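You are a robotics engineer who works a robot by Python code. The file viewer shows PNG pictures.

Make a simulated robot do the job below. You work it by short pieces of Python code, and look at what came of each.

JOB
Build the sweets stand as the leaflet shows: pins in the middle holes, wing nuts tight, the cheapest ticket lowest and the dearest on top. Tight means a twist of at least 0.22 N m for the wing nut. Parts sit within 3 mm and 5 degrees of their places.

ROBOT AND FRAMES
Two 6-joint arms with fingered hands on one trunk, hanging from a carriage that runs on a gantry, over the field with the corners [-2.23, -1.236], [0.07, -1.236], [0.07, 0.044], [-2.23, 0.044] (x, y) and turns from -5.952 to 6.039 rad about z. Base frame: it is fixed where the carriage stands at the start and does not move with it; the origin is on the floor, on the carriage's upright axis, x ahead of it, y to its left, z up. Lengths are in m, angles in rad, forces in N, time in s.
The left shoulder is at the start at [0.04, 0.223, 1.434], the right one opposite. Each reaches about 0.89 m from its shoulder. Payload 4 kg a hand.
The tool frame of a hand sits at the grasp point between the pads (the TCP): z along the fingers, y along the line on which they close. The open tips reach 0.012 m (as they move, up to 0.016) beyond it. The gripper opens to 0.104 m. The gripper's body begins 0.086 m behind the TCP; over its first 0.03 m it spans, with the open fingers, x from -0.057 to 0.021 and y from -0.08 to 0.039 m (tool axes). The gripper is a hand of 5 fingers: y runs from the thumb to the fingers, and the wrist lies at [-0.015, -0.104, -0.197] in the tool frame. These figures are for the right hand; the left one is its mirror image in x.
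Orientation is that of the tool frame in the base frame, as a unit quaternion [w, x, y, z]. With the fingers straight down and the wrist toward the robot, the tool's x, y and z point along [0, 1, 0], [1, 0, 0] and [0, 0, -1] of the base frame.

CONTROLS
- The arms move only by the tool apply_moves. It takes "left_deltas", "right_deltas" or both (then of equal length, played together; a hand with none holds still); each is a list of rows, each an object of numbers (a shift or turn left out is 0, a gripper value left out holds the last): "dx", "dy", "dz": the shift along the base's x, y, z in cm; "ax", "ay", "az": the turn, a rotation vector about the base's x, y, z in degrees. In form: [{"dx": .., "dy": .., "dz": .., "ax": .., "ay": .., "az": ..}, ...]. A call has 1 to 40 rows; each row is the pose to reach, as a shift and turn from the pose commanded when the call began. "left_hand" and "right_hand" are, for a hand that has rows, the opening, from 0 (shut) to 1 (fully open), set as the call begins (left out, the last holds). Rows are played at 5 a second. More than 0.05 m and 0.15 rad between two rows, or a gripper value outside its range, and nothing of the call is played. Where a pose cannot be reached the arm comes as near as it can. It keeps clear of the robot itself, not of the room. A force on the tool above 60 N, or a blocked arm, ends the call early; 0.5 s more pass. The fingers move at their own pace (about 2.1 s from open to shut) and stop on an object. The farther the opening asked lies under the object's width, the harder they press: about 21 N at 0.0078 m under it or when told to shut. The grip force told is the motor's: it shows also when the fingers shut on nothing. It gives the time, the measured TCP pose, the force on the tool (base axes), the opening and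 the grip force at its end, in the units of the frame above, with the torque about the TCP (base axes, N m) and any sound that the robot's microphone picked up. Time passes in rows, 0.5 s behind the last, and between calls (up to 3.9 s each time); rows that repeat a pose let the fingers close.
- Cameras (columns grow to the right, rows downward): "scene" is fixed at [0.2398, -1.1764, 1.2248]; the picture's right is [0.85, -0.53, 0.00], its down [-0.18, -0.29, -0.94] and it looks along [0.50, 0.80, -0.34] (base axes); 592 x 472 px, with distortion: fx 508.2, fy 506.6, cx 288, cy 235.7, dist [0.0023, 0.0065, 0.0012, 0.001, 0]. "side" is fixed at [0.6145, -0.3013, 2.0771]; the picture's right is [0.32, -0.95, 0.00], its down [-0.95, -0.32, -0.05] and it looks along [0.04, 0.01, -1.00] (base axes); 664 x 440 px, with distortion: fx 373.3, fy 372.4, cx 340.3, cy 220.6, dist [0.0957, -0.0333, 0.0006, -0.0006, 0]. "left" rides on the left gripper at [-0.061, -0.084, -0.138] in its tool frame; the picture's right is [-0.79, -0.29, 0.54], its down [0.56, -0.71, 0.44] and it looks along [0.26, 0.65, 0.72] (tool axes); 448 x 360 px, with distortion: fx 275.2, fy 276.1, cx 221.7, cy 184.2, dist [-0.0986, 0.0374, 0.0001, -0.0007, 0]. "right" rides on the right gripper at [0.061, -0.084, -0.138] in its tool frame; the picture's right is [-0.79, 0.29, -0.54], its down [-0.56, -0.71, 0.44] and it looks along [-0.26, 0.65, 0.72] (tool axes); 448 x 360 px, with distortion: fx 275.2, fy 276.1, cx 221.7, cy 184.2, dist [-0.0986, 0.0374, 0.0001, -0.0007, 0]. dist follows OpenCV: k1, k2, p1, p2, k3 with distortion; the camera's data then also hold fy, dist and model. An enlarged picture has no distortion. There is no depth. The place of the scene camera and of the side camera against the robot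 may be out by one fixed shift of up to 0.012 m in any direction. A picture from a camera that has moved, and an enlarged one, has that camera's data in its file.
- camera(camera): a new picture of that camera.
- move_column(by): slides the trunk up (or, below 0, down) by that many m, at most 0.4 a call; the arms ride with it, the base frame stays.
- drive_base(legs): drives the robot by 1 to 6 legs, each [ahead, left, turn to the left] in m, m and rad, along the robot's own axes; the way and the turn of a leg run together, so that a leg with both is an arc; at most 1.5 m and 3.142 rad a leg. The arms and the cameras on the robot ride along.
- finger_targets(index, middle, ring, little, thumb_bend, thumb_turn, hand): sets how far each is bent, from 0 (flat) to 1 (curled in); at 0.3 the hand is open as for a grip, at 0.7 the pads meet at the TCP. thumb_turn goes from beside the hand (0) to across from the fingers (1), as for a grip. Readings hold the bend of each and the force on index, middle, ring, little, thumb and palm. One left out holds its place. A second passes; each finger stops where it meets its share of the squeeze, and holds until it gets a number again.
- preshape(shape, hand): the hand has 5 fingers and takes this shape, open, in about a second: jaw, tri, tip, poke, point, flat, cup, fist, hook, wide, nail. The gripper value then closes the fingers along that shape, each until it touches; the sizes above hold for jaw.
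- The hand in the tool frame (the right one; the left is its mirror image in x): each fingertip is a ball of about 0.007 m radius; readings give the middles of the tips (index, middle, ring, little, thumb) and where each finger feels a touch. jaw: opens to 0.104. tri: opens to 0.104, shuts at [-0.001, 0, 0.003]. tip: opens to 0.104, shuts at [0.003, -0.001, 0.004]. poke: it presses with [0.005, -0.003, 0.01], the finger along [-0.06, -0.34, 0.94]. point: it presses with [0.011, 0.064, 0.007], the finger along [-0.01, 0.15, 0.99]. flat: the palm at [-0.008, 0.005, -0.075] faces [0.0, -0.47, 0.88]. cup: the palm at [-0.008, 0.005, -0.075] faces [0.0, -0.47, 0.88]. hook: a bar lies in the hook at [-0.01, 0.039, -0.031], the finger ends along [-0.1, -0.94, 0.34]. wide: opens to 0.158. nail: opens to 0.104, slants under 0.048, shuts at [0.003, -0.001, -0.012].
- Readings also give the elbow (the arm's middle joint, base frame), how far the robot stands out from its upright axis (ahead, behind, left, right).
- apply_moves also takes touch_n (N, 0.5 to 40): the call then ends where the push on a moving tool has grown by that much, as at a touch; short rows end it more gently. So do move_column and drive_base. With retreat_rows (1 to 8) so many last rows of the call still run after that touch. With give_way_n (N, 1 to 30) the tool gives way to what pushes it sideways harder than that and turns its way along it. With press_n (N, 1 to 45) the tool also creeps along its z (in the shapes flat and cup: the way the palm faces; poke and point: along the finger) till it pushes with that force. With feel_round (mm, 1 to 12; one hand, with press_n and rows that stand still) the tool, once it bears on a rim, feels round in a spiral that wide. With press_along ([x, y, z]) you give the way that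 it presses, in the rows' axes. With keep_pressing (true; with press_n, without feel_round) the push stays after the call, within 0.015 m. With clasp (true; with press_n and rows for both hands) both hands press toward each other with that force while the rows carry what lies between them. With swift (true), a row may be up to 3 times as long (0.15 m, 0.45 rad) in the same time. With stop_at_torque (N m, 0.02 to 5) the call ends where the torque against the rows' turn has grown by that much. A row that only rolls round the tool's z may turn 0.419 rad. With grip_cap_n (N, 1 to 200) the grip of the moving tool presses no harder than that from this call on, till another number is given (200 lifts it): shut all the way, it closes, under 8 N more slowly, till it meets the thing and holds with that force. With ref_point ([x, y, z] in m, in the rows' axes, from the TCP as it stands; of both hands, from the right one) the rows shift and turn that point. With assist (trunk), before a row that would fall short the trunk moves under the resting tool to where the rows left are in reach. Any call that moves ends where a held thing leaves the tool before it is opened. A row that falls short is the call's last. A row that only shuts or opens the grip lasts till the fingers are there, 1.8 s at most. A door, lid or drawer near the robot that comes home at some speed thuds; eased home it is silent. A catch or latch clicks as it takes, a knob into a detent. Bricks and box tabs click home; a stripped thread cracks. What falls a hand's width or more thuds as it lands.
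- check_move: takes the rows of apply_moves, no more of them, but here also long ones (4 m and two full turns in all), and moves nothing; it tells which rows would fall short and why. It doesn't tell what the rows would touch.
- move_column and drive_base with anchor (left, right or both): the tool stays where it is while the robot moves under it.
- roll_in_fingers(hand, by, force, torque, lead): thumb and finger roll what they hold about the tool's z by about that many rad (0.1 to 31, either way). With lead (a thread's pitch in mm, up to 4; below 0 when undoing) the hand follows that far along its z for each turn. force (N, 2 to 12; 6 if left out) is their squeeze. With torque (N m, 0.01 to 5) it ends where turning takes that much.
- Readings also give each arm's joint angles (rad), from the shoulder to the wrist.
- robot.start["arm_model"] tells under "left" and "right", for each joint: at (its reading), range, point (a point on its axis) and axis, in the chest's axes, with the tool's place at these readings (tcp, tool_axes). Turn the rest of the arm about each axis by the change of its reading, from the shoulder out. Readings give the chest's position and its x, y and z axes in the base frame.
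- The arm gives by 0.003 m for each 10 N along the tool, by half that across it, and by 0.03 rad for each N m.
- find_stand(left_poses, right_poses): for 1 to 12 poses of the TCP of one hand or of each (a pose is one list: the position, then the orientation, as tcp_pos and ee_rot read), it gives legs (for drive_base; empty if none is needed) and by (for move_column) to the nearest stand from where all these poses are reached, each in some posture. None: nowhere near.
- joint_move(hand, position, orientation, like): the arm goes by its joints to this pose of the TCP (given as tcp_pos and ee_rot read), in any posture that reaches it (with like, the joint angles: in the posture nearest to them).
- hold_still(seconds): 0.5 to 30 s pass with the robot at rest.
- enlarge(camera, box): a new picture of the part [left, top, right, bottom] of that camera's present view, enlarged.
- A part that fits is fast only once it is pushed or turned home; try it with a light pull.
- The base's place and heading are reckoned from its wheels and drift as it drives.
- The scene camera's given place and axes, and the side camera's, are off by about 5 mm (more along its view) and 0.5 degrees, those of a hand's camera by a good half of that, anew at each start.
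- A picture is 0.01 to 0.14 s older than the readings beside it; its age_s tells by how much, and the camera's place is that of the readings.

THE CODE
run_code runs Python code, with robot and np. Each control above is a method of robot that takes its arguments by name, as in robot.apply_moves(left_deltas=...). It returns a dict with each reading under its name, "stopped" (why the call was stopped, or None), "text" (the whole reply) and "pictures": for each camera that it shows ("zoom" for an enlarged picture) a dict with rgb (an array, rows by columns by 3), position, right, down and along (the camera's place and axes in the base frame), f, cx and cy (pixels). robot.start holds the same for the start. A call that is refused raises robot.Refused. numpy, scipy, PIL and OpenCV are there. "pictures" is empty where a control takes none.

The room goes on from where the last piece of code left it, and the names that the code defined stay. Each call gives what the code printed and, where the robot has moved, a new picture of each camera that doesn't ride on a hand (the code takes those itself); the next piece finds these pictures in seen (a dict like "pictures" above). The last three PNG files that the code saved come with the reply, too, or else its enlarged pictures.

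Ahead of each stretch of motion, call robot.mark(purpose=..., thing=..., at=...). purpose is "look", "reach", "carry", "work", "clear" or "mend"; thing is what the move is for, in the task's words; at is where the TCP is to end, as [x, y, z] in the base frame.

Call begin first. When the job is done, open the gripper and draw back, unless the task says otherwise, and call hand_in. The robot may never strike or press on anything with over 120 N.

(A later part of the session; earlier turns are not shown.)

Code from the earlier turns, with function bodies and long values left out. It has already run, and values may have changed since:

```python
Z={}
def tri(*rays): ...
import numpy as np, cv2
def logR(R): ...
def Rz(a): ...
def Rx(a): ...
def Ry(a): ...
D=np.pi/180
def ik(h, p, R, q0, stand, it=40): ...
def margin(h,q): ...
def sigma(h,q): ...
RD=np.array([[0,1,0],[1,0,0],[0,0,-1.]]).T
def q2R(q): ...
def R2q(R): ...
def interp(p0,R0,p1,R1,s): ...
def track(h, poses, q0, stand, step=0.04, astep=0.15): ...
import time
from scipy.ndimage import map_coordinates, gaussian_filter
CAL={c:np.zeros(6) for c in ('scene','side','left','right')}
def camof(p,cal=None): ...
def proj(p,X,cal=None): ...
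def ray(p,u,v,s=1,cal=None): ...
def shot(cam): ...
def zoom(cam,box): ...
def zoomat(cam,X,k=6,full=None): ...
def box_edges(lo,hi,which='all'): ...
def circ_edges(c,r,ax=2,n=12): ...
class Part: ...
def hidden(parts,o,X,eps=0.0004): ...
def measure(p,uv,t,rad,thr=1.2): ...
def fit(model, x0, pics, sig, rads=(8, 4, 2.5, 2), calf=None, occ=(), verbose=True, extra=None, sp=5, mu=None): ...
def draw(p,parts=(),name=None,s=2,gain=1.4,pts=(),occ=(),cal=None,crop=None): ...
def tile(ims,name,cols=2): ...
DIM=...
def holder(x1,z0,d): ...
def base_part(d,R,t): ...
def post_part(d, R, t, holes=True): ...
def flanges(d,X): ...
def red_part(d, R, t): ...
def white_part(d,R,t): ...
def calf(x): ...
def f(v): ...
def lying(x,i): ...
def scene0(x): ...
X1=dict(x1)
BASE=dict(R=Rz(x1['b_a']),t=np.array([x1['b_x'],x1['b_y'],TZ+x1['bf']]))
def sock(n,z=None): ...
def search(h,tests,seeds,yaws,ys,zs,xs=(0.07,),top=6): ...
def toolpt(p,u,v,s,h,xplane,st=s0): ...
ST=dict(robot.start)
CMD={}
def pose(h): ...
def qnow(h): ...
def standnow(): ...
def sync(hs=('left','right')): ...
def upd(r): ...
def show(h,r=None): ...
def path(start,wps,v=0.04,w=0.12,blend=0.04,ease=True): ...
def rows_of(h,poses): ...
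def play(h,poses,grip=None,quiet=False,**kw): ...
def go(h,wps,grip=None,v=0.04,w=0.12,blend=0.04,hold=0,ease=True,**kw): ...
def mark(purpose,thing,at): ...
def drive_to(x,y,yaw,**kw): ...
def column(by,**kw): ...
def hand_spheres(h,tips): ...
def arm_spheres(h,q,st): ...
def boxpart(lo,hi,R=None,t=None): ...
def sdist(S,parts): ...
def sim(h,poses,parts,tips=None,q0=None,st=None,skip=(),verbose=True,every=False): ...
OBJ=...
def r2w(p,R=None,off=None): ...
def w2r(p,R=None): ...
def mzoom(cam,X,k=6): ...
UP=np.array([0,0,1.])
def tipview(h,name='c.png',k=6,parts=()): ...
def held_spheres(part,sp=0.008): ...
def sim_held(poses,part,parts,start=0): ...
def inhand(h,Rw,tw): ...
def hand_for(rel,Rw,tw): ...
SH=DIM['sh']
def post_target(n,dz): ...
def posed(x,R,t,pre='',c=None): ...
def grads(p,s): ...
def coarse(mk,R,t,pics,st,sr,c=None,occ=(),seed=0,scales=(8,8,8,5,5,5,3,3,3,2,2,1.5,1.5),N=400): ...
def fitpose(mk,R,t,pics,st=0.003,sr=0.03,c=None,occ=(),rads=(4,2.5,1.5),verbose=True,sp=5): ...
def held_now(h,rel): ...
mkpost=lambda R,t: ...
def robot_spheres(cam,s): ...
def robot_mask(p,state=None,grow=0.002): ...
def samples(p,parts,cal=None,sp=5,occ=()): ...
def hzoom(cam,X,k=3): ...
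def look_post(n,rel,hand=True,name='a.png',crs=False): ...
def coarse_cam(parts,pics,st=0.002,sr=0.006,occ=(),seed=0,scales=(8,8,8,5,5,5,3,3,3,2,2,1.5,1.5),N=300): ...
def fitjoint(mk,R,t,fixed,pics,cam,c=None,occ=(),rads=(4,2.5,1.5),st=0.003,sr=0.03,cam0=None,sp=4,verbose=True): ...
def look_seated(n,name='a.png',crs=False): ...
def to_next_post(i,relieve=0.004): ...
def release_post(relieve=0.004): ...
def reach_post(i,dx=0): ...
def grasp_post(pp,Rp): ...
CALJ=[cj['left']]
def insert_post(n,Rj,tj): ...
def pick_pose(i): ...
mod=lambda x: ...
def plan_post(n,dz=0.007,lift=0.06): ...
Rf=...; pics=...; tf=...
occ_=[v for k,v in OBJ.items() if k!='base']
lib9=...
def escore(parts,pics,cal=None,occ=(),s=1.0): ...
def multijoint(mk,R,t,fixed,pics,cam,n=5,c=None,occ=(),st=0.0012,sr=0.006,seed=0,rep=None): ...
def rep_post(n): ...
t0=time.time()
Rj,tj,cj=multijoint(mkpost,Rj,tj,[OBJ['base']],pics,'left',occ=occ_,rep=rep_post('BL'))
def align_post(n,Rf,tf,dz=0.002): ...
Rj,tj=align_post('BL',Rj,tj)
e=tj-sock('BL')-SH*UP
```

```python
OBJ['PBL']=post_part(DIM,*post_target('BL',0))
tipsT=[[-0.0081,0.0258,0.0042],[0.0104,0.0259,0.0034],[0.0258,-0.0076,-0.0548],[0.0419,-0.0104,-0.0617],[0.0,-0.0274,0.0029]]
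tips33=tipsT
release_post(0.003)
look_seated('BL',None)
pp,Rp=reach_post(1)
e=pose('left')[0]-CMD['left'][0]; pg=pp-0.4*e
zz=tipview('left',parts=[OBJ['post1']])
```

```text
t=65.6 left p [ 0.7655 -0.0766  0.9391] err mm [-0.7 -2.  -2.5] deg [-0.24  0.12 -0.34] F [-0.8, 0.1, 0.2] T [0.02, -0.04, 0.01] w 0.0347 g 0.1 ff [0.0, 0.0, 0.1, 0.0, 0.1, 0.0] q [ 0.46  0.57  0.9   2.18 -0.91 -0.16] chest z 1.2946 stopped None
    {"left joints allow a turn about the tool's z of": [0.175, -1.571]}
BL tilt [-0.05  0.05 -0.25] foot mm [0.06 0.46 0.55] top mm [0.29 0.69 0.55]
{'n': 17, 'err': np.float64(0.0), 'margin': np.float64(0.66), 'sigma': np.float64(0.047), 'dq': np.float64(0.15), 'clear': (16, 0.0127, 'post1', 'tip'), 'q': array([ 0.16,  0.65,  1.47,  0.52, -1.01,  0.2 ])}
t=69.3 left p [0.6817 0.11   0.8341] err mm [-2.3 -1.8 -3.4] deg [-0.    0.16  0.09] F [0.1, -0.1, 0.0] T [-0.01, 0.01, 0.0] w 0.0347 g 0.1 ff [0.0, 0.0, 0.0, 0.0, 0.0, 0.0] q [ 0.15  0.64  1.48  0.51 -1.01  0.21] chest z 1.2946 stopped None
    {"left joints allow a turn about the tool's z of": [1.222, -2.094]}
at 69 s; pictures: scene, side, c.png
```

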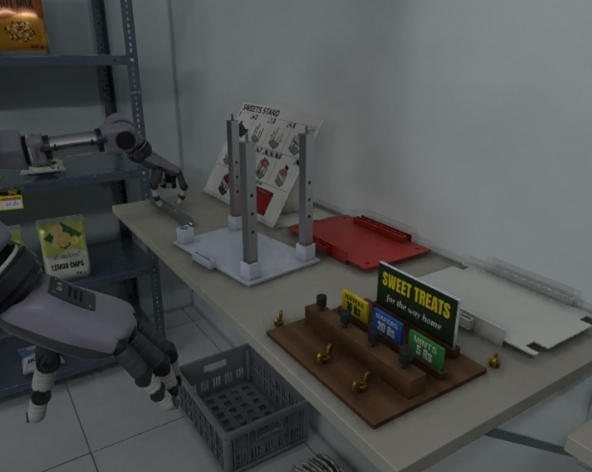

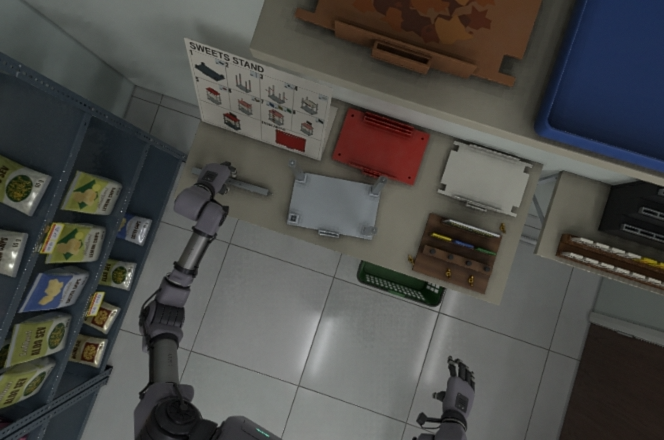

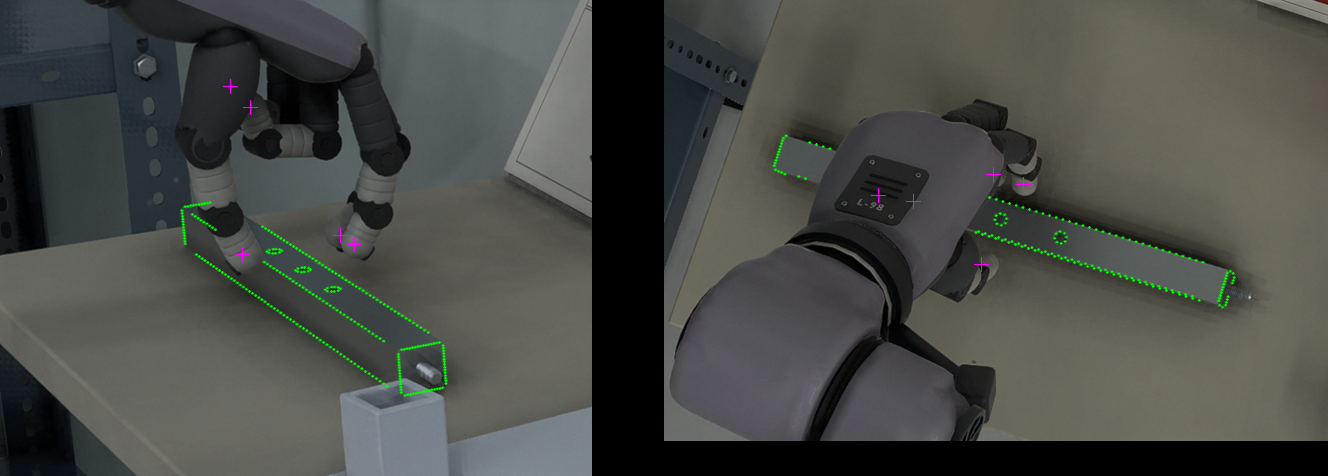

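```python
pg=pp-0.8*e
go('left',[(pg,Rp)],v=0.012)
r=play('left',[(pg,Rp)]*5,grip=0.0)
REL1=inhand('left',*lying(X1,1)); del OBJ['post1']
ps,ok=plan_post('FL',dz=0.009,lift=0.08)
if ok and ST['left_grip_force']>15 and min(ST['left_finger forces'][:2])>6:
    mark('carry','post',hand_for(REL1,*post_target('FL',0))[0])
    r=play('left',ps)
    if not r['stopped']:
        Rf,tf,pics=look_post('FL',REL1,crs=True)
        Rj,tj,cj=multijoint(mkpost,Rf,tf,[OBJ['base']],pics,'left',n=3,occ=[v for k,v in OBJ.items() if k!='base'],rep=rep_post('FL'))
        tile([draw(p,[post_part(DIM,Rj,tj),OBJ['base']],s=1,cal=cj) for p in pics[:4]],'a.png')
```

```text
t=70.4 left p [0.6849 0.1117 0.8174] err mm [-1.  -1.5 -0.8] deg [0.   0.   0.09] F [0.1, 0.5, 1.1] T [0.0, 0.01, 0.0] w 0.0347 g 0.0 ff [0.1, 0.1, 0.1, 0.0, 0.0, 0.0] q [ 0.17  0.61  1.41  0.5  -0.97  0.17] chest z 1.2946 stopped None
    {"left joints allow a turn about the tool's z of": [1.222, -2.094]}
t=72.5 left p [0.6846 0.1119 0.8176] err mm [-1.3 -1.3 -0.6] deg [0.   0.   0.09] F [-0.9, -0.3, 0.8] T [-0.02, -0.01, -0.03] w 0.0128 g 21.2 ff [10.6, 8.9, 0.0, 0.0, 20.1, 0.0] q [ 0.17  0.61  1.41  0.5  -0.97  0.17] chest z 1.2946 stopped None
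    {'left_mean force': [-0.21, -0.1, 0.21], 'left_touch': [[-0.0068, 0.0074, 0.0045], [0.0103, 0.008, 0.003], None, None, [0.0006, -0.0123, 0.0027]], 'right_mean force': [-0.31, -0.14, -0.21], "left joints allow a turn about the tool's z of": [1.222, -2.094]}
{'n': 21, 'err': np.float64(0.0), 'margin': np.float64(0.4), 'sigma': np.float64(0.044), 'dq': np.float64(0.14), 'clear': (0, 0.04, 'table', 'tip'), 'q': array([-0.1 ,  0.77,  1.72,  2.32, -0.48,  0.01])}
held clear 21 (0.009, 'base', 'held') [0.0326, 0.0599, 0.0726, 0.0682, 0.0632, 0.0587, 0.0547, 0.0513, 0.0486, 0.0467, 0.0457, 0.0456, 0.0464, 0.0483, 0.0512, 0.0551, 0.0602, 0.0435, 0.0266, 0.0154, 0.009]
t=77.4 left p [ 0.6306 -0.1215  0.9763] err mm [-1.5 -1.6 -1.9] deg [-0.08  0.28 -0.12] F [0.0, -0.5, -1.8] T [0.05, 0.01, 0.02] w 0.0126 g 20.4 ff [11.4, 9.7, 0.0, 0.1, 21.3, 0.0] q [-0.11  0.77  1.73  2.31 -0.48  0.02] chest z 1.2947 stopped None
    {'left_touch': [[-0.0067, 0.0084, 0.0046], [0.0098, 0.0075, 0.0036], None, None, [0.0008, -0.0117, 0.0033]], "left joints allow a turn about the tool's z of": [1.571, 0.0]}
scene n=86 med=0.19  scene n=148 med=0.24  side n=124 med=0.63
tx=-0.0002(0.0001)  ty=-0.0005(0.0003)  tz=-0.0004(0.0001)  rx=-0.0052(0.0020)  ry=0.0017(0.0008)  rz=0.0022(0.0057)
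fixed: tilt [ 0.77  1.07 -1.51] foot mm [-5.02 -0.81  4.65]
1174.2 (array([ 2.25,  0.32, -1.52]), array([-1.88,  5.12,  4.63]))
1173.6 (array([ 2.26,  0.31, -1.5 ]), array([-1.88,  5.11,  4.65]))
1174.1 (array([ 2.25,  0.31, -1.54]), array([-1.87,  5.12,  4.64]))
at 77 s; pictures: scene, side, a.png
```

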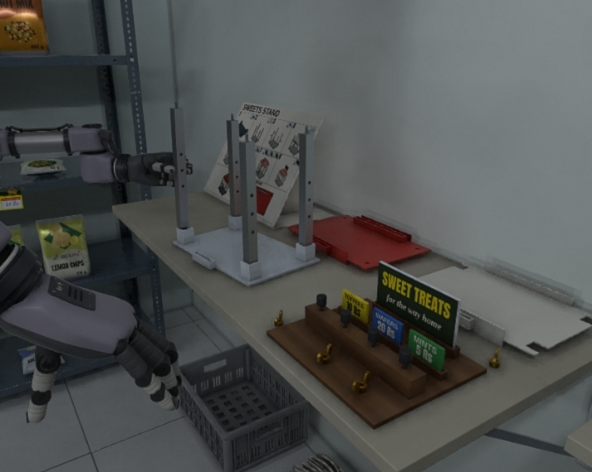

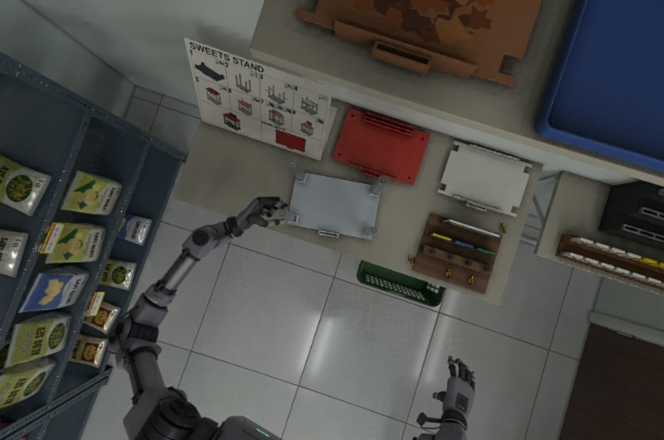

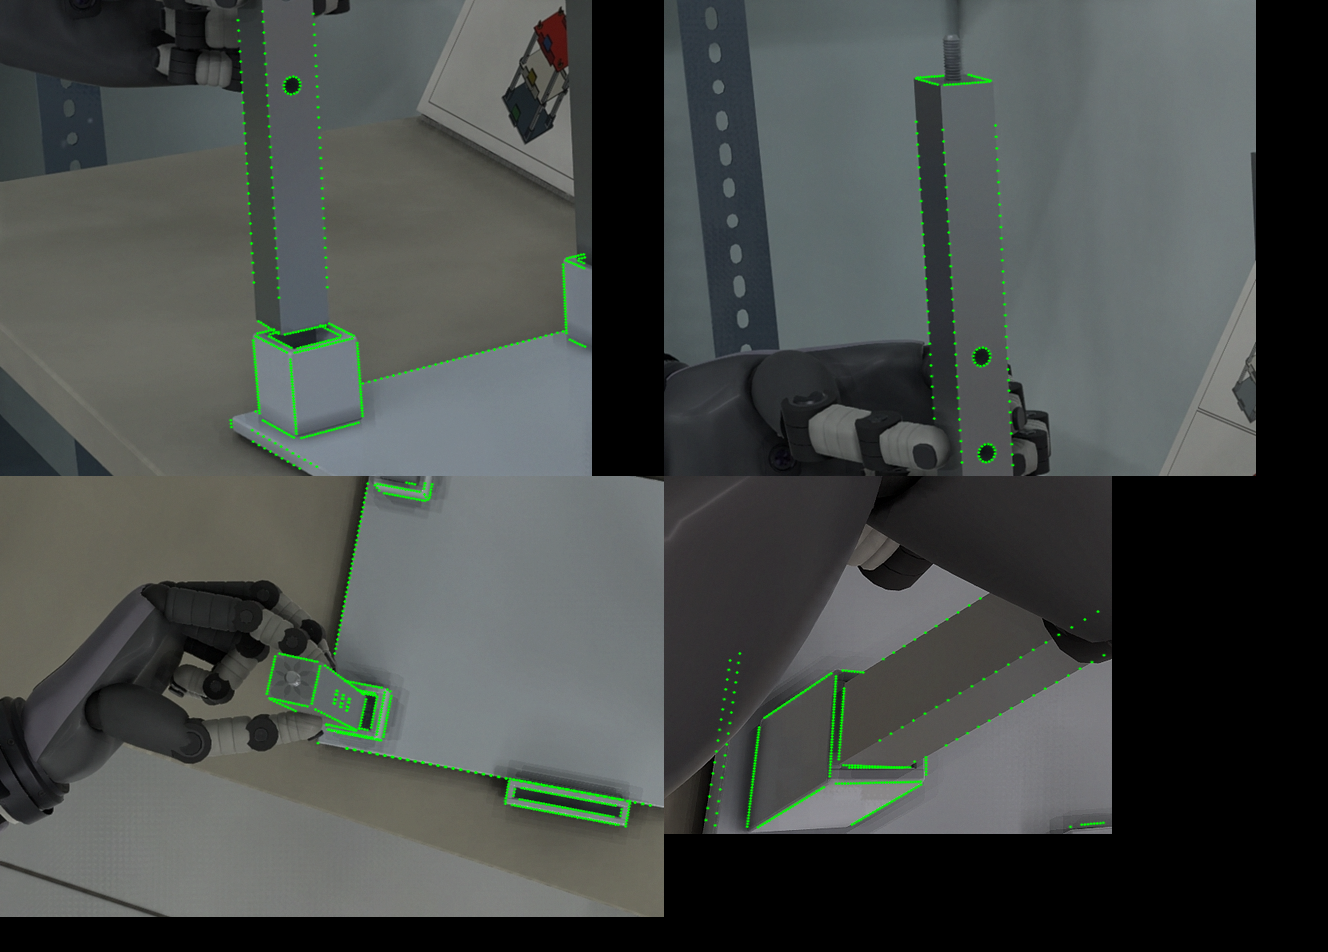

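```python
Rj,tj=align_post('FL',Rj,tj)
e=tj-sock('FL')-SH*UP
if np.linalg.norm(e[:2])<0.0012 and e[2]>0.001:
    dep=insert_post('FL',Rj,tj)
    if dep>0.03: look_seated('FL')
```

```text
t=78.4 left p [ 0.6308 -0.1214  0.9758] err mm [-2.3 -1.8  0.5] deg [ 0.07  0.4  -0.4 ] F [-1.4, -0.2, -1.8] T [0.04, -0.02, -0.01] w 0.0126 g 20.8 ff [11.3, 9.7, 0.1, 0.0, 21.3, 0.1] q [-0.1   0.75  1.69  2.41 -0.48 -0.07] chest z 1.2946 stopped None
    {'left_touch': [[-0.0072, 0.0077, 0.0038], [0.01, 0.0082, 0.0025], None, None, [0.0012, -0.0113, 0.0031]], "left joints allow a turn about the tool's z of": [1.571, 0.0]}
1182.3 (array([ 0.04,  0.07, -0.34]), array([-0.09, -0.12,  2.07]))
1182.2 (array([ 0.04,  0.07, -0.32]), array([-0.09, -0.12,  2.07]))
1182.2 (array([ 0.03,  0.07, -0.35]), array([-0.1 , -0.13,  2.07]))
t=80.9 left p [ 0.6332 -0.119   0.9386] err mm [0.1 0.5 2.3] deg [ 0.03  0.23 -0.56] F [-0.5, 1.0, 4.1] T [0.03, -0.02, 0.01] w 0.0129 g 21.4 ff [11.6, 9.2, 0.0, 0.0, 21.4, 0.1] q [-0.07  0.67  1.56  2.42 -0.59 -0.17] chest z 1.2948 stopped None
    {'left_touch': [[-0.0067, 0.0079, 0.0037], [0.0097, 0.0083, 0.003], None, None, [-0.0002, -0.0122, 0.0033]], "left joints allow a turn about the tool's z of": [1.222, 0.0]}
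depth mm 35.13279698813094
FL tilt [-0.19  0.97 -0.35] foot mm [-0.29  0.22  0.63] top mm [4.1  1.05 0.59]
at 81 s; pictures: scene, side, b.png, a.png
```

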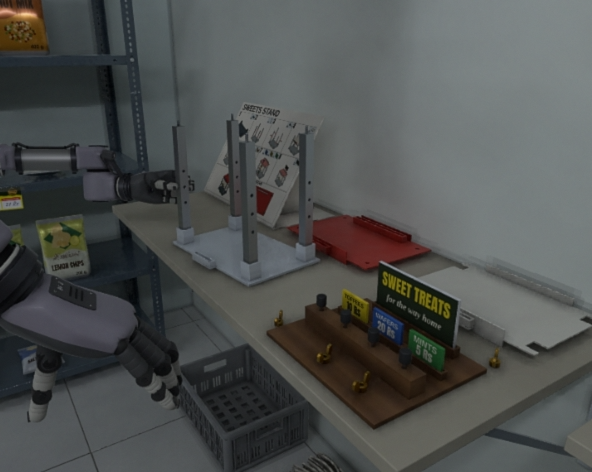

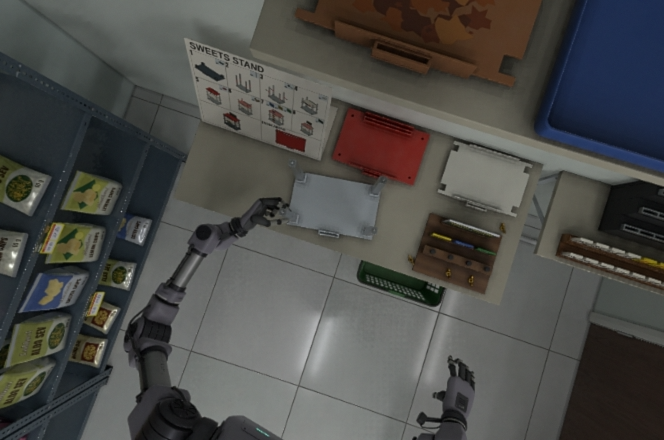

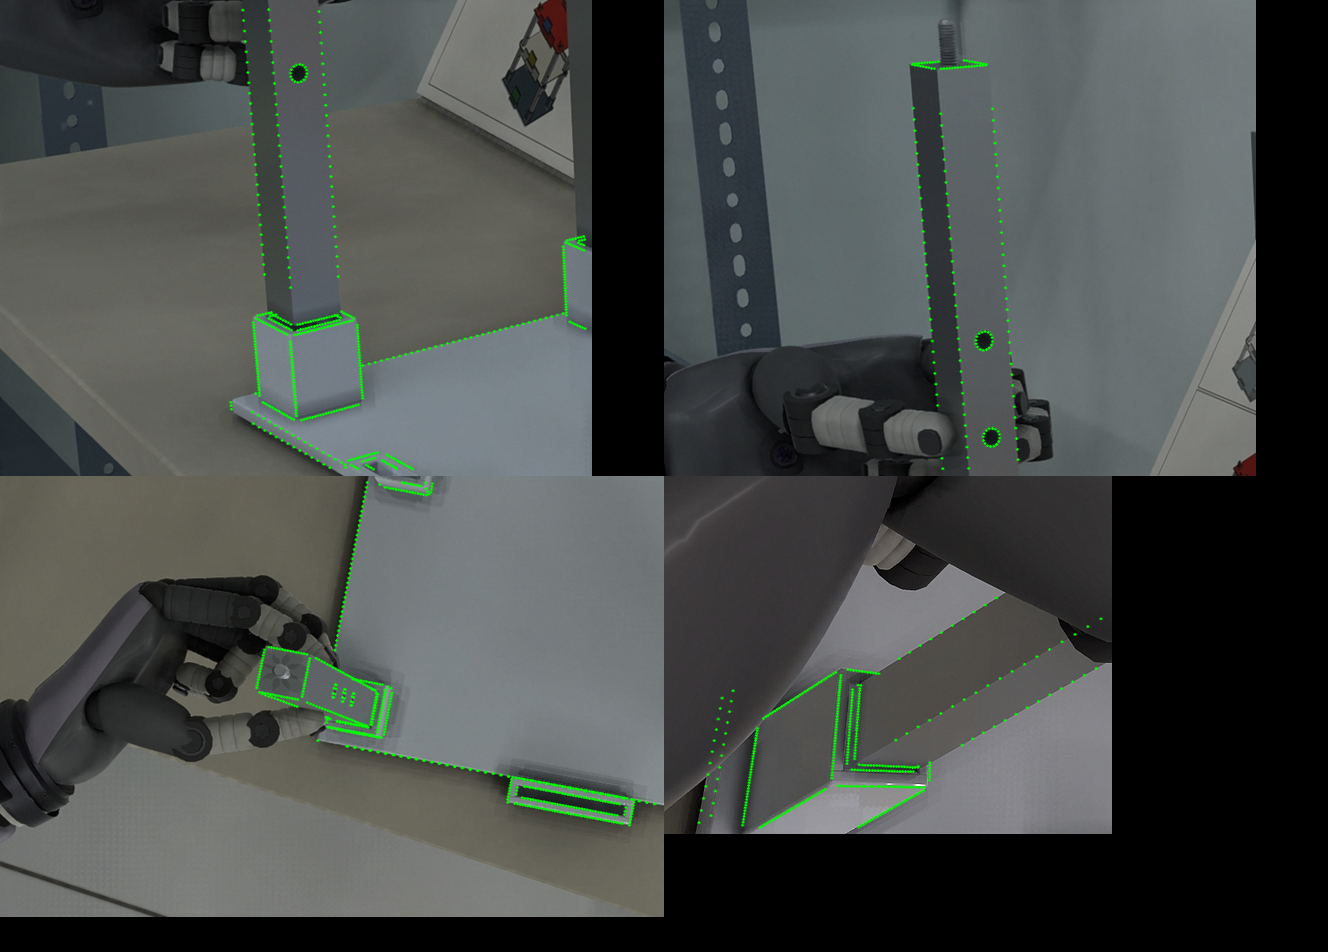

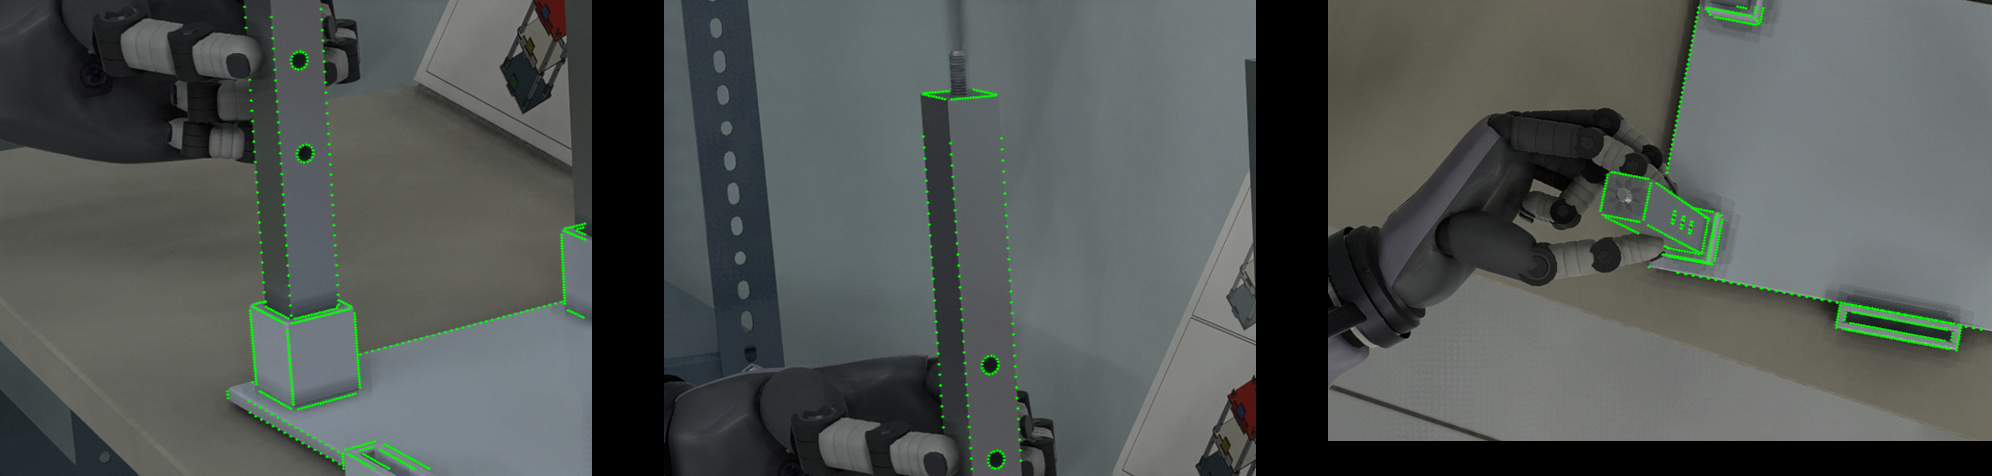

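```python
OBJ['PFL']=post_part(DIM,*post_target('FL',0))
RK={}
for n,X in dict(a=[0.68,-0.62,0.83],b=[0.68,-0.76,0.83],c=[0.78,-0.76,0.85],d=[0.76,-0.62,0.85]).items():
    RK['side'+n]=mzoom('side',X,6); RK['scene'+n]=mzoom('scene',X,6 if n in 'ab' else 4)
draw(RK['scenea'],name='a.png',s=2,gain=2); draw(RK['sceneb'],name='b.png',s=2,gain=2); draw(RK['sideb'],name='c.png',s=2,gain=2)
```

```text
at 81 s; pictures: a.png, b.png, c.png
```

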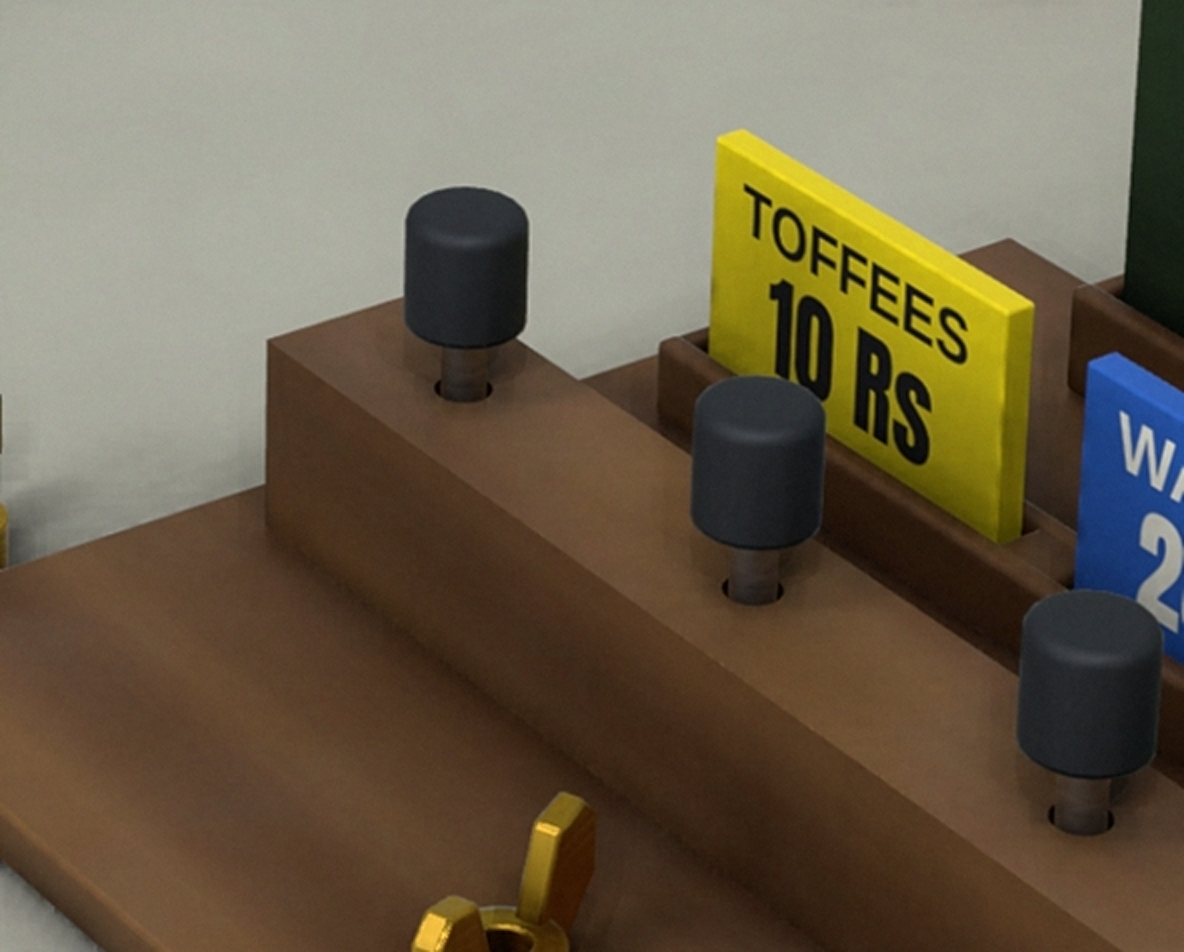

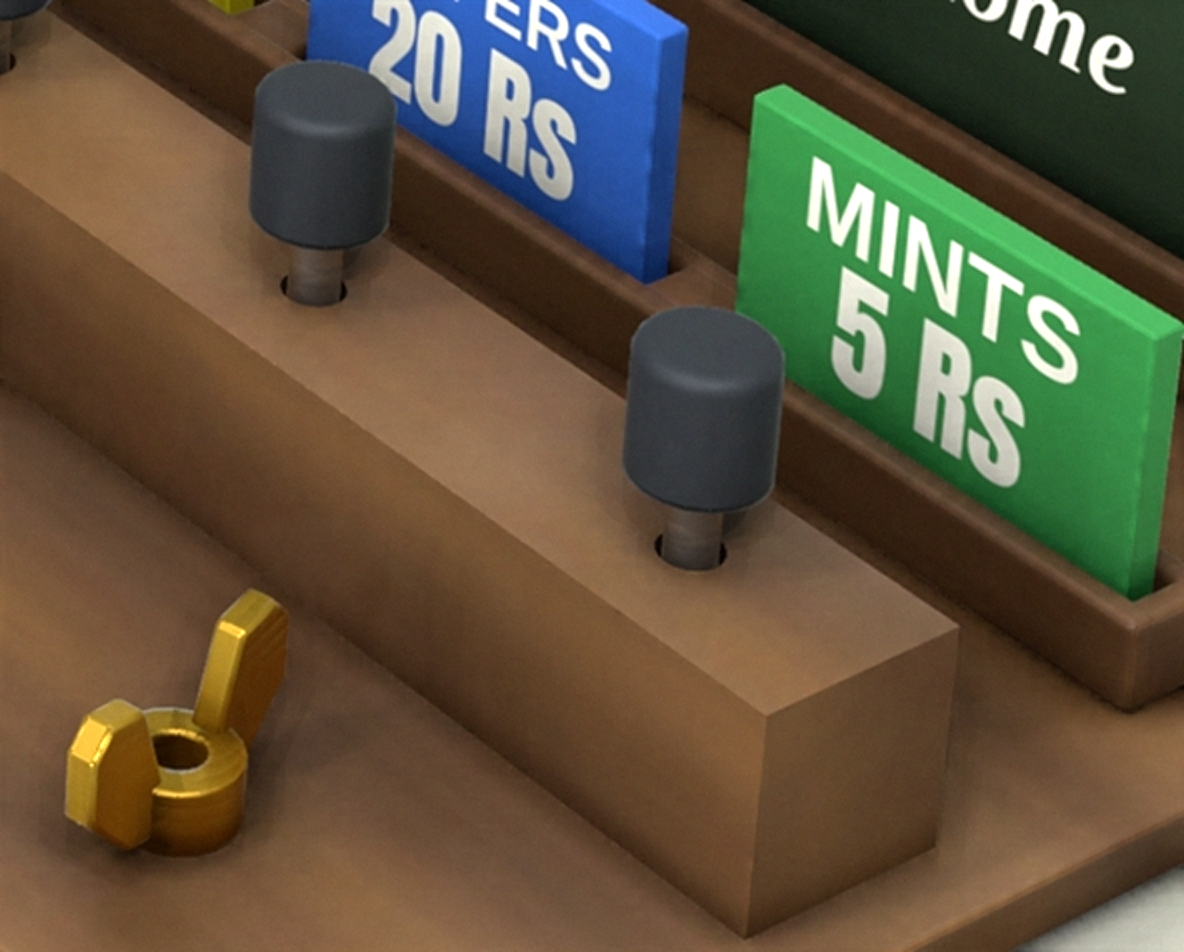

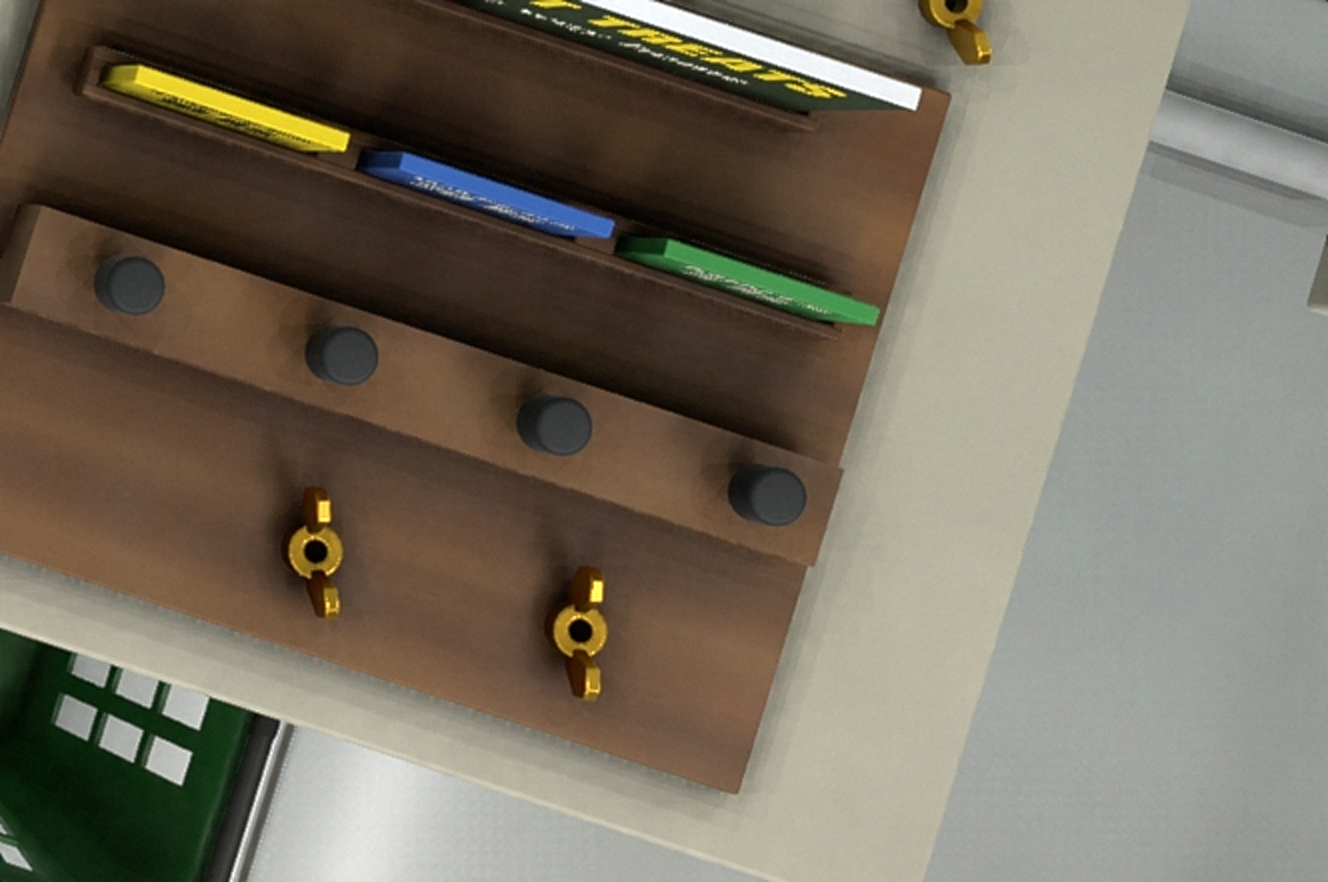

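```python
lib10=r'''
_samples1=_samples1 if '_samples1' in globals() else samples
def samples(p,parts,cal=None,sp=5,occ=()):
    ii,ss,uv,t=_samples1(p,parts,cal,sp,occ)
    if len(ii)==0 or not any(hasattr(P,'only') for P in parts): return ii,ss,uv,t
    only=np.concatenate([getattr(P,'only',np.array(['']*len(P.E))) for P in parts])
    ok=(only[ii]=='')|(only[ii]==p['cam'])
    return ii[ok],ss[ok],uv[ok],t[ok]
CAMPOS={}
def setcams(pics):
    for p in pics: CAMPOS[p['cam']]=camof(p)[0]
def cyl_edges(R,t,segs,cams):
    # segs: (r,z0,z1,cap0,cap1) about local z; caps: outline of that end
    E=[];O=[]
    for cam in cams:
        o=(CAMPOS[cam]-t)@R; a0=np.arctan2(o[1],o[0]); dist=np.hypot(o[0],o[1])
        for r,z0,z1,c0,c1,bev in segs:
            da=np.arccos(min(r/max(dist,1e-6),0.999))
            for a in (a0+da,a0-da):
                E.append([[r*np.cos(a),r*np.sin(a),z0+bev],[r*np.cos(a),r*np.sin(a),z1-bev]]); O.append(cam)
            for z,c,sgn in ((z0,c0,-1),(z1,c1,1)):
                if not c: continue
                facing=(o[2]-z)*sgn>0; mid=a0+np.pi if facing else a0
                el=np.arctan2(abs(o[2]-z),dist); A=np.linspace(mid-1.35,mid+1.35,7)
                rr=(r-bev*(1-np.sin(el)))*1.012; zz=z-sgn*bev*(1-np.cos(el))
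                for k in range(6):
                    E.append([[rr*np.cos(A[k]),rr*np.sin(A[k]),zz],[rr*np.cos(A[k+1]),rr*np.sin(A[k+1]),zz]]); O.append(cam)
    return E,O
DIM.update(hr=0.008,hL=0.018,sr=0.003,sL=0.036,tw=0.03,tt=0.003,th=0.045,gw=0.08,gt=0.003,gh=0.092)
def pin_part(d,R,t,cams=None):
    # origin under the head; head along +z, shaft along -z
    E,O=cyl_edges(R,np.array(t,float),[(d['hr'],0,d['hL'],1,1,0.0015),(d['sr'],-d['sL'],0,1,0,0.0006)],cams or list(CAMPOS))
    a=d['hr']*0.72; b=d['sr']*0.7
    P=Part(E,[([-a,-a,0],[a,a,d['hL']]),([-d['hr']*0.92,-d['hr']*0.38,0],[d['hr']*0.92,d['hr']*0.38,d['hL']]),([-d['hr']*0.38,-d['hr']*0.92,0],[d['hr']*0.38,d['hr']*0.92,d['hL']]),([-b,-b,-d['sL']],[b,b,0])],R,t); P.only=np.array(O); return P
def card_part(w,th,h,R,t): return boxpart([-th,-w,0],[th,w,h],R,t)
'''
open('lib10.py','w').write(lib10); exec(lib10)
setcams(RK.values())
for n,a,b in [('blkFR',(810,567),(766,716)),('blkBR',(841,468),(957,629)),('greenTR',(877,325),(1158,339)),('greenTL',(665,256),(756,95)),('blueTR',(611,239),(662,37))]:
    print(n,tri(ray(RK['sideb'],*a,2),ray(RK['sceneb'],*b,2)))
for n,a,b in [('blkFL',(11,305),(268,338)),('yTL',(134,85),(717,138)),('yTR',(346,152),(1009,316)),('bTL',(399,172),(1088,362))]:
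    print(n,tri(ray(RK['sideb'],*a,2),ray(RK['scenea'],*b,2)))
for n,a,b in [('signTL',(583,178),(564,106)),('signTR',(989,309),(940,290))]:
    print(n,tri(ray(Z['side_rack'],*a,2),ray(Z['scene_rack'],*b,2)))
for n,a,b in [('nut0',(261,502),(88,384)),('nut1',(573,617),(306,551)),('nut2',(757,673),(480,686)),('nut3',(1018,235),(1112,573))]:
    print(n,tri(ray(Z['side_rack'],*a,2),ray(Z['scene_rack'],*b,2)))
```

```text
blkFR (array([ 0.6599, -0.8051,  0.8347]), array([0.0003, 0.0003]))
blkBR (array([ 0.688 , -0.8051,  0.8345]), array([0., 0.]))
greenTR (array([ 0.7266, -0.7959,  0.8512]), array([0.0003, 0.0003]))
greenTL (array([ 0.7265, -0.736 ,  0.8512]), array([0.0002, 0.0002]))
blueTR (array([ 0.7263, -0.7208,  0.8514]), array([0.0001, 0.0001]))
blkFL (array([ 0.6593, -0.5758,  0.8355]), array([0.0002, 0.0002]))
yTL (array([ 0.7257, -0.5859,  0.8511]), array([0.0002, 0.0002]))
yTR (array([ 0.7262, -0.6458,  0.8508]), array([0.0001, 0.0001]))
bTL (array([ 0.7257, -0.661 ,  0.8513]), array([0.0001, 0.0001]))
signTL (array([ 0.779 , -0.6104,  0.8963]), array([0.0001, 0.0001]))
signTR (array([ 0.7796, -0.7697,  0.8967]), array([0.0003, 0.0003]))
nut0 (array([ 0.6257, -0.5501,  0.8075]), array([0.0002, 0.0002]))
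nut1 (array([ 0.6213, -0.6807,  0.816 ]), array([0.0001, 0.0001]))
nut2 (array([ 0.6232, -0.7573,  0.8156]), array([0., 0.]))
nut3 (array([ 0.8242, -0.8083,  0.8068]), array([0.0002, 0.0002]))
at 81 s; pictures: none, as the robot has not moved
```

```python
OBJ['rack']=Part(box_edges([0.594,-0.8155,0.80],[0.80,-0.5655,0.8065]),[([0.594,-0.8155,0.80],[0.80,-0.5655,0.8065]),([0.6596,-0.8055,0.80],[0.688,-0.5755,0.8348]),([0.722,-0.8015,0.8],[0.737,-0.5805,0.820]),([0.775,-0.776,0.8],[0.79,-0.605,0.825])])
xr=dict(DIM); sig={}
for i in range(4):
    xr.update({'n%d_x'%i:0.6738,'n%d_y'%i:-0.6003-0.06*i,'n%d_u'%i:0,'n%d_v'%i:0}); sig.update({'n%d_x'%i:0.001,'n%d_y'%i:0.001,'n%d_u'%i:0.01,'n%d_v'%i:0.01})
xr['nz']=0.843; sig.update(nz=0.002,hr=0.0005,hL=0.001,sr=0.0003)
for n,y in dict(Y=-0.6158,B=-0.691,Gr=-0.766,S=-0.690).items():
    xr.update({n+'_x':0.729 if n!='S' else 0.7825,n+'_y':y,n+'_a':0.0,n+'_t':0.}); sig.update({n+'_x':0.001,n+'_y':0.001,n+'_a':0.01,n+'_t':0.01})
sig.update(tw=0.001,tt=0.0005,th=0.001,gw=0.001,gt=0.0005,gh=0.001); xr['gh']=0.09
def pinpose(x,i): return Rx(x['n%d_u'%i])@Ry(x['n%d_v'%i]),np.array([x['n%d_x'%i],x['n%d_y'%i],x['nz']])
def cardpose(x,n): return Rz(x[n+'_a'])@Ry(x[n+'_t']),np.array([x[n+'_x'],x[n+'_y'],0.8065])
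def modr(x):
    P=[pin_part(x,*pinpose(x,i)) for i in range(4)]
    P+=[card_part(x['tw'],x['tt'],x['th'],*cardpose(x,n)) for n in ('Y','B','Gr')]+[card_part(x['gw'],x['gt'],x['gh'],*cardpose(x,'S'))]
    return P
XR=fit(modr,xr,list(RK.values()),sig,rads=(5,3,1.5),occ=[OBJ['rack']],sp=6)
tile([draw(RK[k],modr(XR),s=1,gain=2,occ=[OBJ['rack']]) for k in ('scenea','sceneb','sidea','sideb')],'a.png')
```

```text
side n=285 med=0.11  scene n=267 med=0.26  side n=245 med=0.19  scene n=226 med=0.21  side n=301 med=0.11  scene n=353 med=0.14  side n=293 med=0.12  scene n=432 med=0.17
n0_x=0.6735(0.0001)  n0_y=-0.6004(0.0002)  n0_u=-0.0004(0.0091)  n0_v=0.0007(0.0087)  n1_x=0.6736(0.0001)  n1_y=-0.6604(0.0002)  n1_u=-0.0002(0.0090)  n1_v=-0.0001(0.0088)  n2_x=0.6737(0.0001)  n2_y=-0.7205(0.0001)  n2_u=-0.0004(0.0085)  n2_v=0.0000(0.0084)  n3_x=0.6739(0.0002)  n3_y=-0.7805(0.0001)  n3_u=0.0011(0.0087)  n3_v=0.0009(0.0089)  nz=0.8445(0.0001)  hr=0.0079(0.0000)  hL=0.0166(0.0001)  sr=0.0030(0.0001)  Y_x=0.7287(0.0003)  Y_y=-0.6154(0.0001)  Y_a=0.0040(0.0026)  Y_t=-0.0003(0.0060)  B_x=0.7289(0.0002)  B_y=-0.6902(0.0001)  B_a=0.0010(0.0025)  B_t=-0.0016(0.0052)  Gr_x=0.7291(0.0002)  Gr_y=-0.7653(0.0001)  Gr_a=0.0013(0.0024)  Gr_t=-0.0028(0.0056)  S_x=0.7820(0.0002)  S_y=-0.6901(0.0001)  S_a=0.0017(0.0008)  S_t=0.0009(0.0021)  tw=0.0297(0.0001)  tt=0.0025(0.0000)  th=0.0443(0.0001)  gw=0.0797(0.0001)  gt=0.0030(0.0000)  gh=0.0903(0.0001)
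at 81 s; pictures: a.png
```

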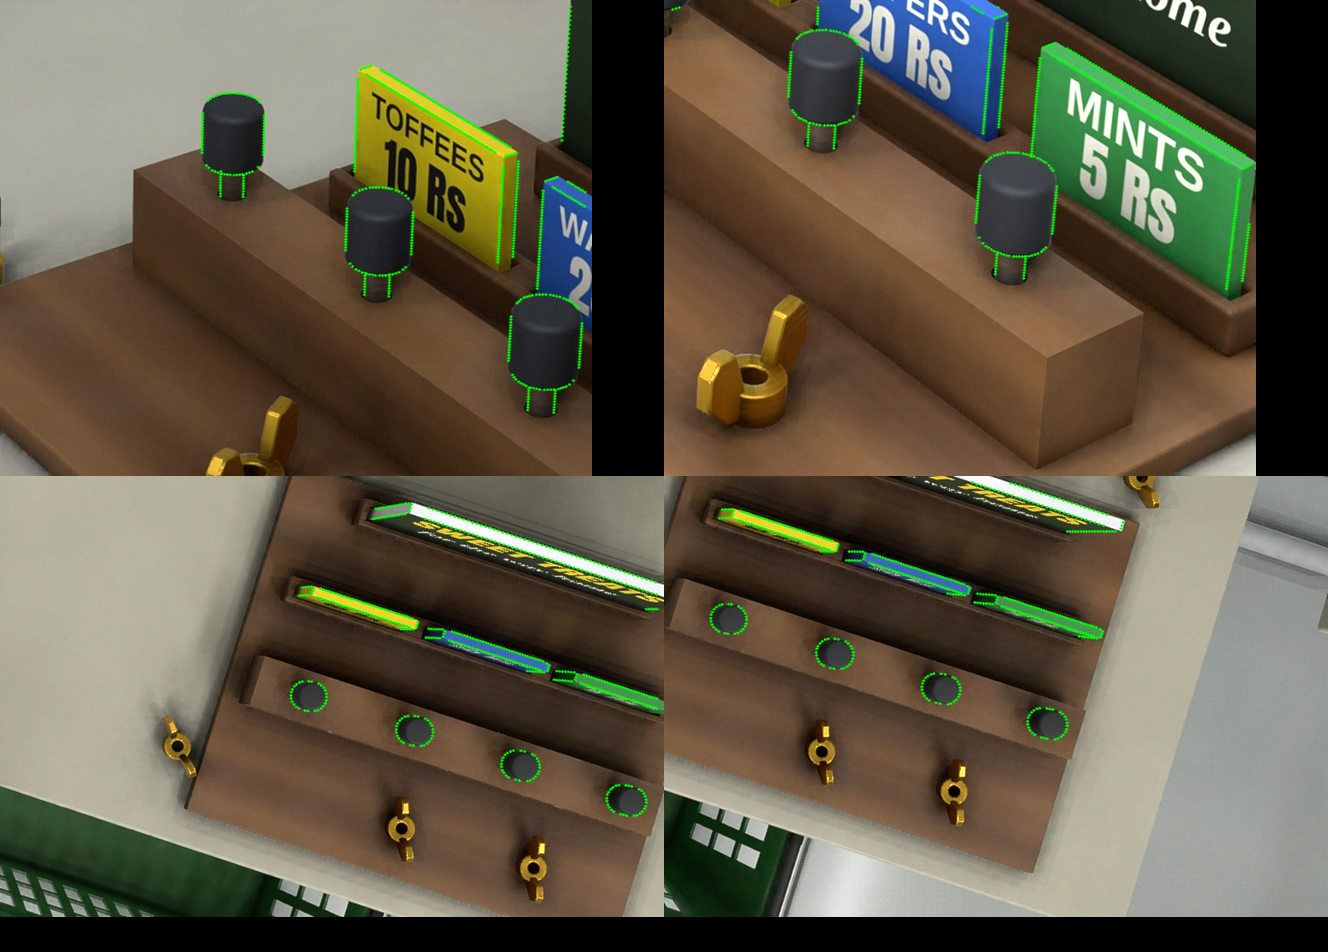

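```python
DIM.update(hr=0.008,hL=0.0166,sL=0.038,tw=0.0299,tt=0.0025,th=0.0445,gh=0.0903)
for i in range(4): OBJ['pin%d'%i]=pin_part(DIM,*pinpose(XR,i))
for n in ('Y','B','Gr'): OBJ['t'+n]=card_part(DIM['tw'],DIM['tt'],DIM['th'],*cardpose(XR,n))
OBJ['sign']=card_part(DIM['gw'],DIM['gt'],DIM['gh'],*cardpose(XR,'S'))
def hole(n):  # centre of the middle hole on the outer face, and the outward direction
    s=1 if n[1]=='L' else -1; u=BASE['R'][:,1]*s
    return sock(n)+(0.13+0.0006)*UP+u*0.01,u
def ins_pose(n,roll,out):
    c,u=hole(n); s=1 if n[1]=='L' else -1
    return c+u*(0.012+out),BASE['R']@Rx(-s*90*D)@RD@Rz(roll)
def pinpick(i,yaw,dz=0): return np.array([XR['n%d_x'%i],XR['n%d_y'%i],0.8565+dz]),Rz(yaw)@RD
def qual(h,q): return min(sigma(h,q),margin(h,q)/5)
def best_pose(h,fs,seeds,st):
    b=(0,None,None)
    for a,poses in fs:
        for s in seeds:
            q=s; v=1
            for p,R in poses:
                q,e=ik(h,p,R,q,st,25)
                if e>1e-3 or q[4]>0: v=0;break
                v=min(v,qual(h,q))
            if v>b[0]: b=(v,a,q)
    return b
t0=time.time()
for h,pins,posts,yaws,ys in (('left',(0,1),('FL','BL'),(-0.3,-0.5,-0.7,-0.9),(-0.55,-0.45,-0.35,-0.25)),('right',(2,3),('FR','BR'),(-0.2,0,0.2,0.4),(-0.55,-0.45,-0.35,-0.25))):
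    m=1 if h=='left' else -1; res=[]
    for yaw in yaws:
        for y in ys:
            for z in (1.2,1.3):
                st=(0.065,y,yaw,z); out=[]
                for i in pins:
                    out.append(best_pose(h,[(a,[pinpick(i,a*D)]) for a in (-40,-20,0,20)],[[0.3,0.2,1.5,0,-1.1,0]],st))
                    if out[-1][0]==0: break
                if min(o[0] for o in out)==0: continue
                for n in posts:
                    out.append(best_pose(h,[(a,[ins_pose(n,m*a*D,0.045),ins_pose(n,m*a*D,0)]) for a in (-20,0,20,40)],[[0.2,0.5,1.5,m*1.3,-0.8,m*0.3]],st))
                res.append((min(o[0] for o in out),st,[(round(o[0],3),o[1]) for o in out]))
    res.sort(key=lambda a:-a[0])
    for r_ in res[:6]: print(h,r_)
print(time.time()-t0)
print(ins_pose('FL',20*D,0)[1][:,1],ins_pose('FR',-20*D,0)[1][:,1])
```

```text
left (0, (0.065, -0.55, -0.3, 1.3), [(np.float64(0.031), -40), (np.float64(0.01), -40), (np.float64(0.011), -20), (0, None)])
left (0, (0.065, -0.55, -0.5, 1.2), [(np.float64(0.079), -40), (np.float64(0.046), -40), (0, None), (0, None)])
left (0, (0.065, -0.55, -0.5, 1.3), [(np.float64(0.079), -40), (np.float64(0.051), -40), (0, None), (0, None)])
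left (0, (0.065, -0.45, -0.5, 1.2), [(np.float64(0.029), -40), (np.float64(0.009), -40), (0, None), (0, None)])
left (0, (0.065, -0.45, -0.5, 1.3), [(np.float64(0.036), -40), (np.float64(0.018), -40), (0, None), (0, None)])
left (0, (0.065, -0.55, -0.7, 1.2), [(np.float64(0.08), -40), (np.float64(0.082), -40), (0, None), (0, None)])
right (0, (0.065, -0.55, -0.2, 1.3), [(np.float64(0.009), 20), (np.float64(0.034), 20), (0, None), (0, None)])
right (0, (0.065, -0.45, -0.2, 1.2), [(np.float64(0.047), 20), (np.float64(0.075), 20), (0, None), (0, None)])
right (0, (0.065, -0.45, -0.2, 1.3), [(np.float64(0.051), 20), (np.float64(0.076), 20), (0, None), (0, None)])
right (0, (0.065, -0.35, -0.2, 1.2), [(np.float64(0.092), 20), (np.float64(0.103), 0), (0, None), (0, None)])
right (0, (0.065, -0.35, -0.2, 1.3), [(np.float64(0.091), 20), (np.float64(0.096), 0), (0, None), (0, None)])
right (0, (0.065, -0.25, -0.2, 1.2), [(np.float64(0.103), 0), (np.float64(0.095), -40), (0, None), (0, None)])
6.3766913414001465
[0.9313 0.1254 0.342 ] [0.9313 0.1254 0.342 ]
at 81 s; pictures: none, as the robot has not moved
```

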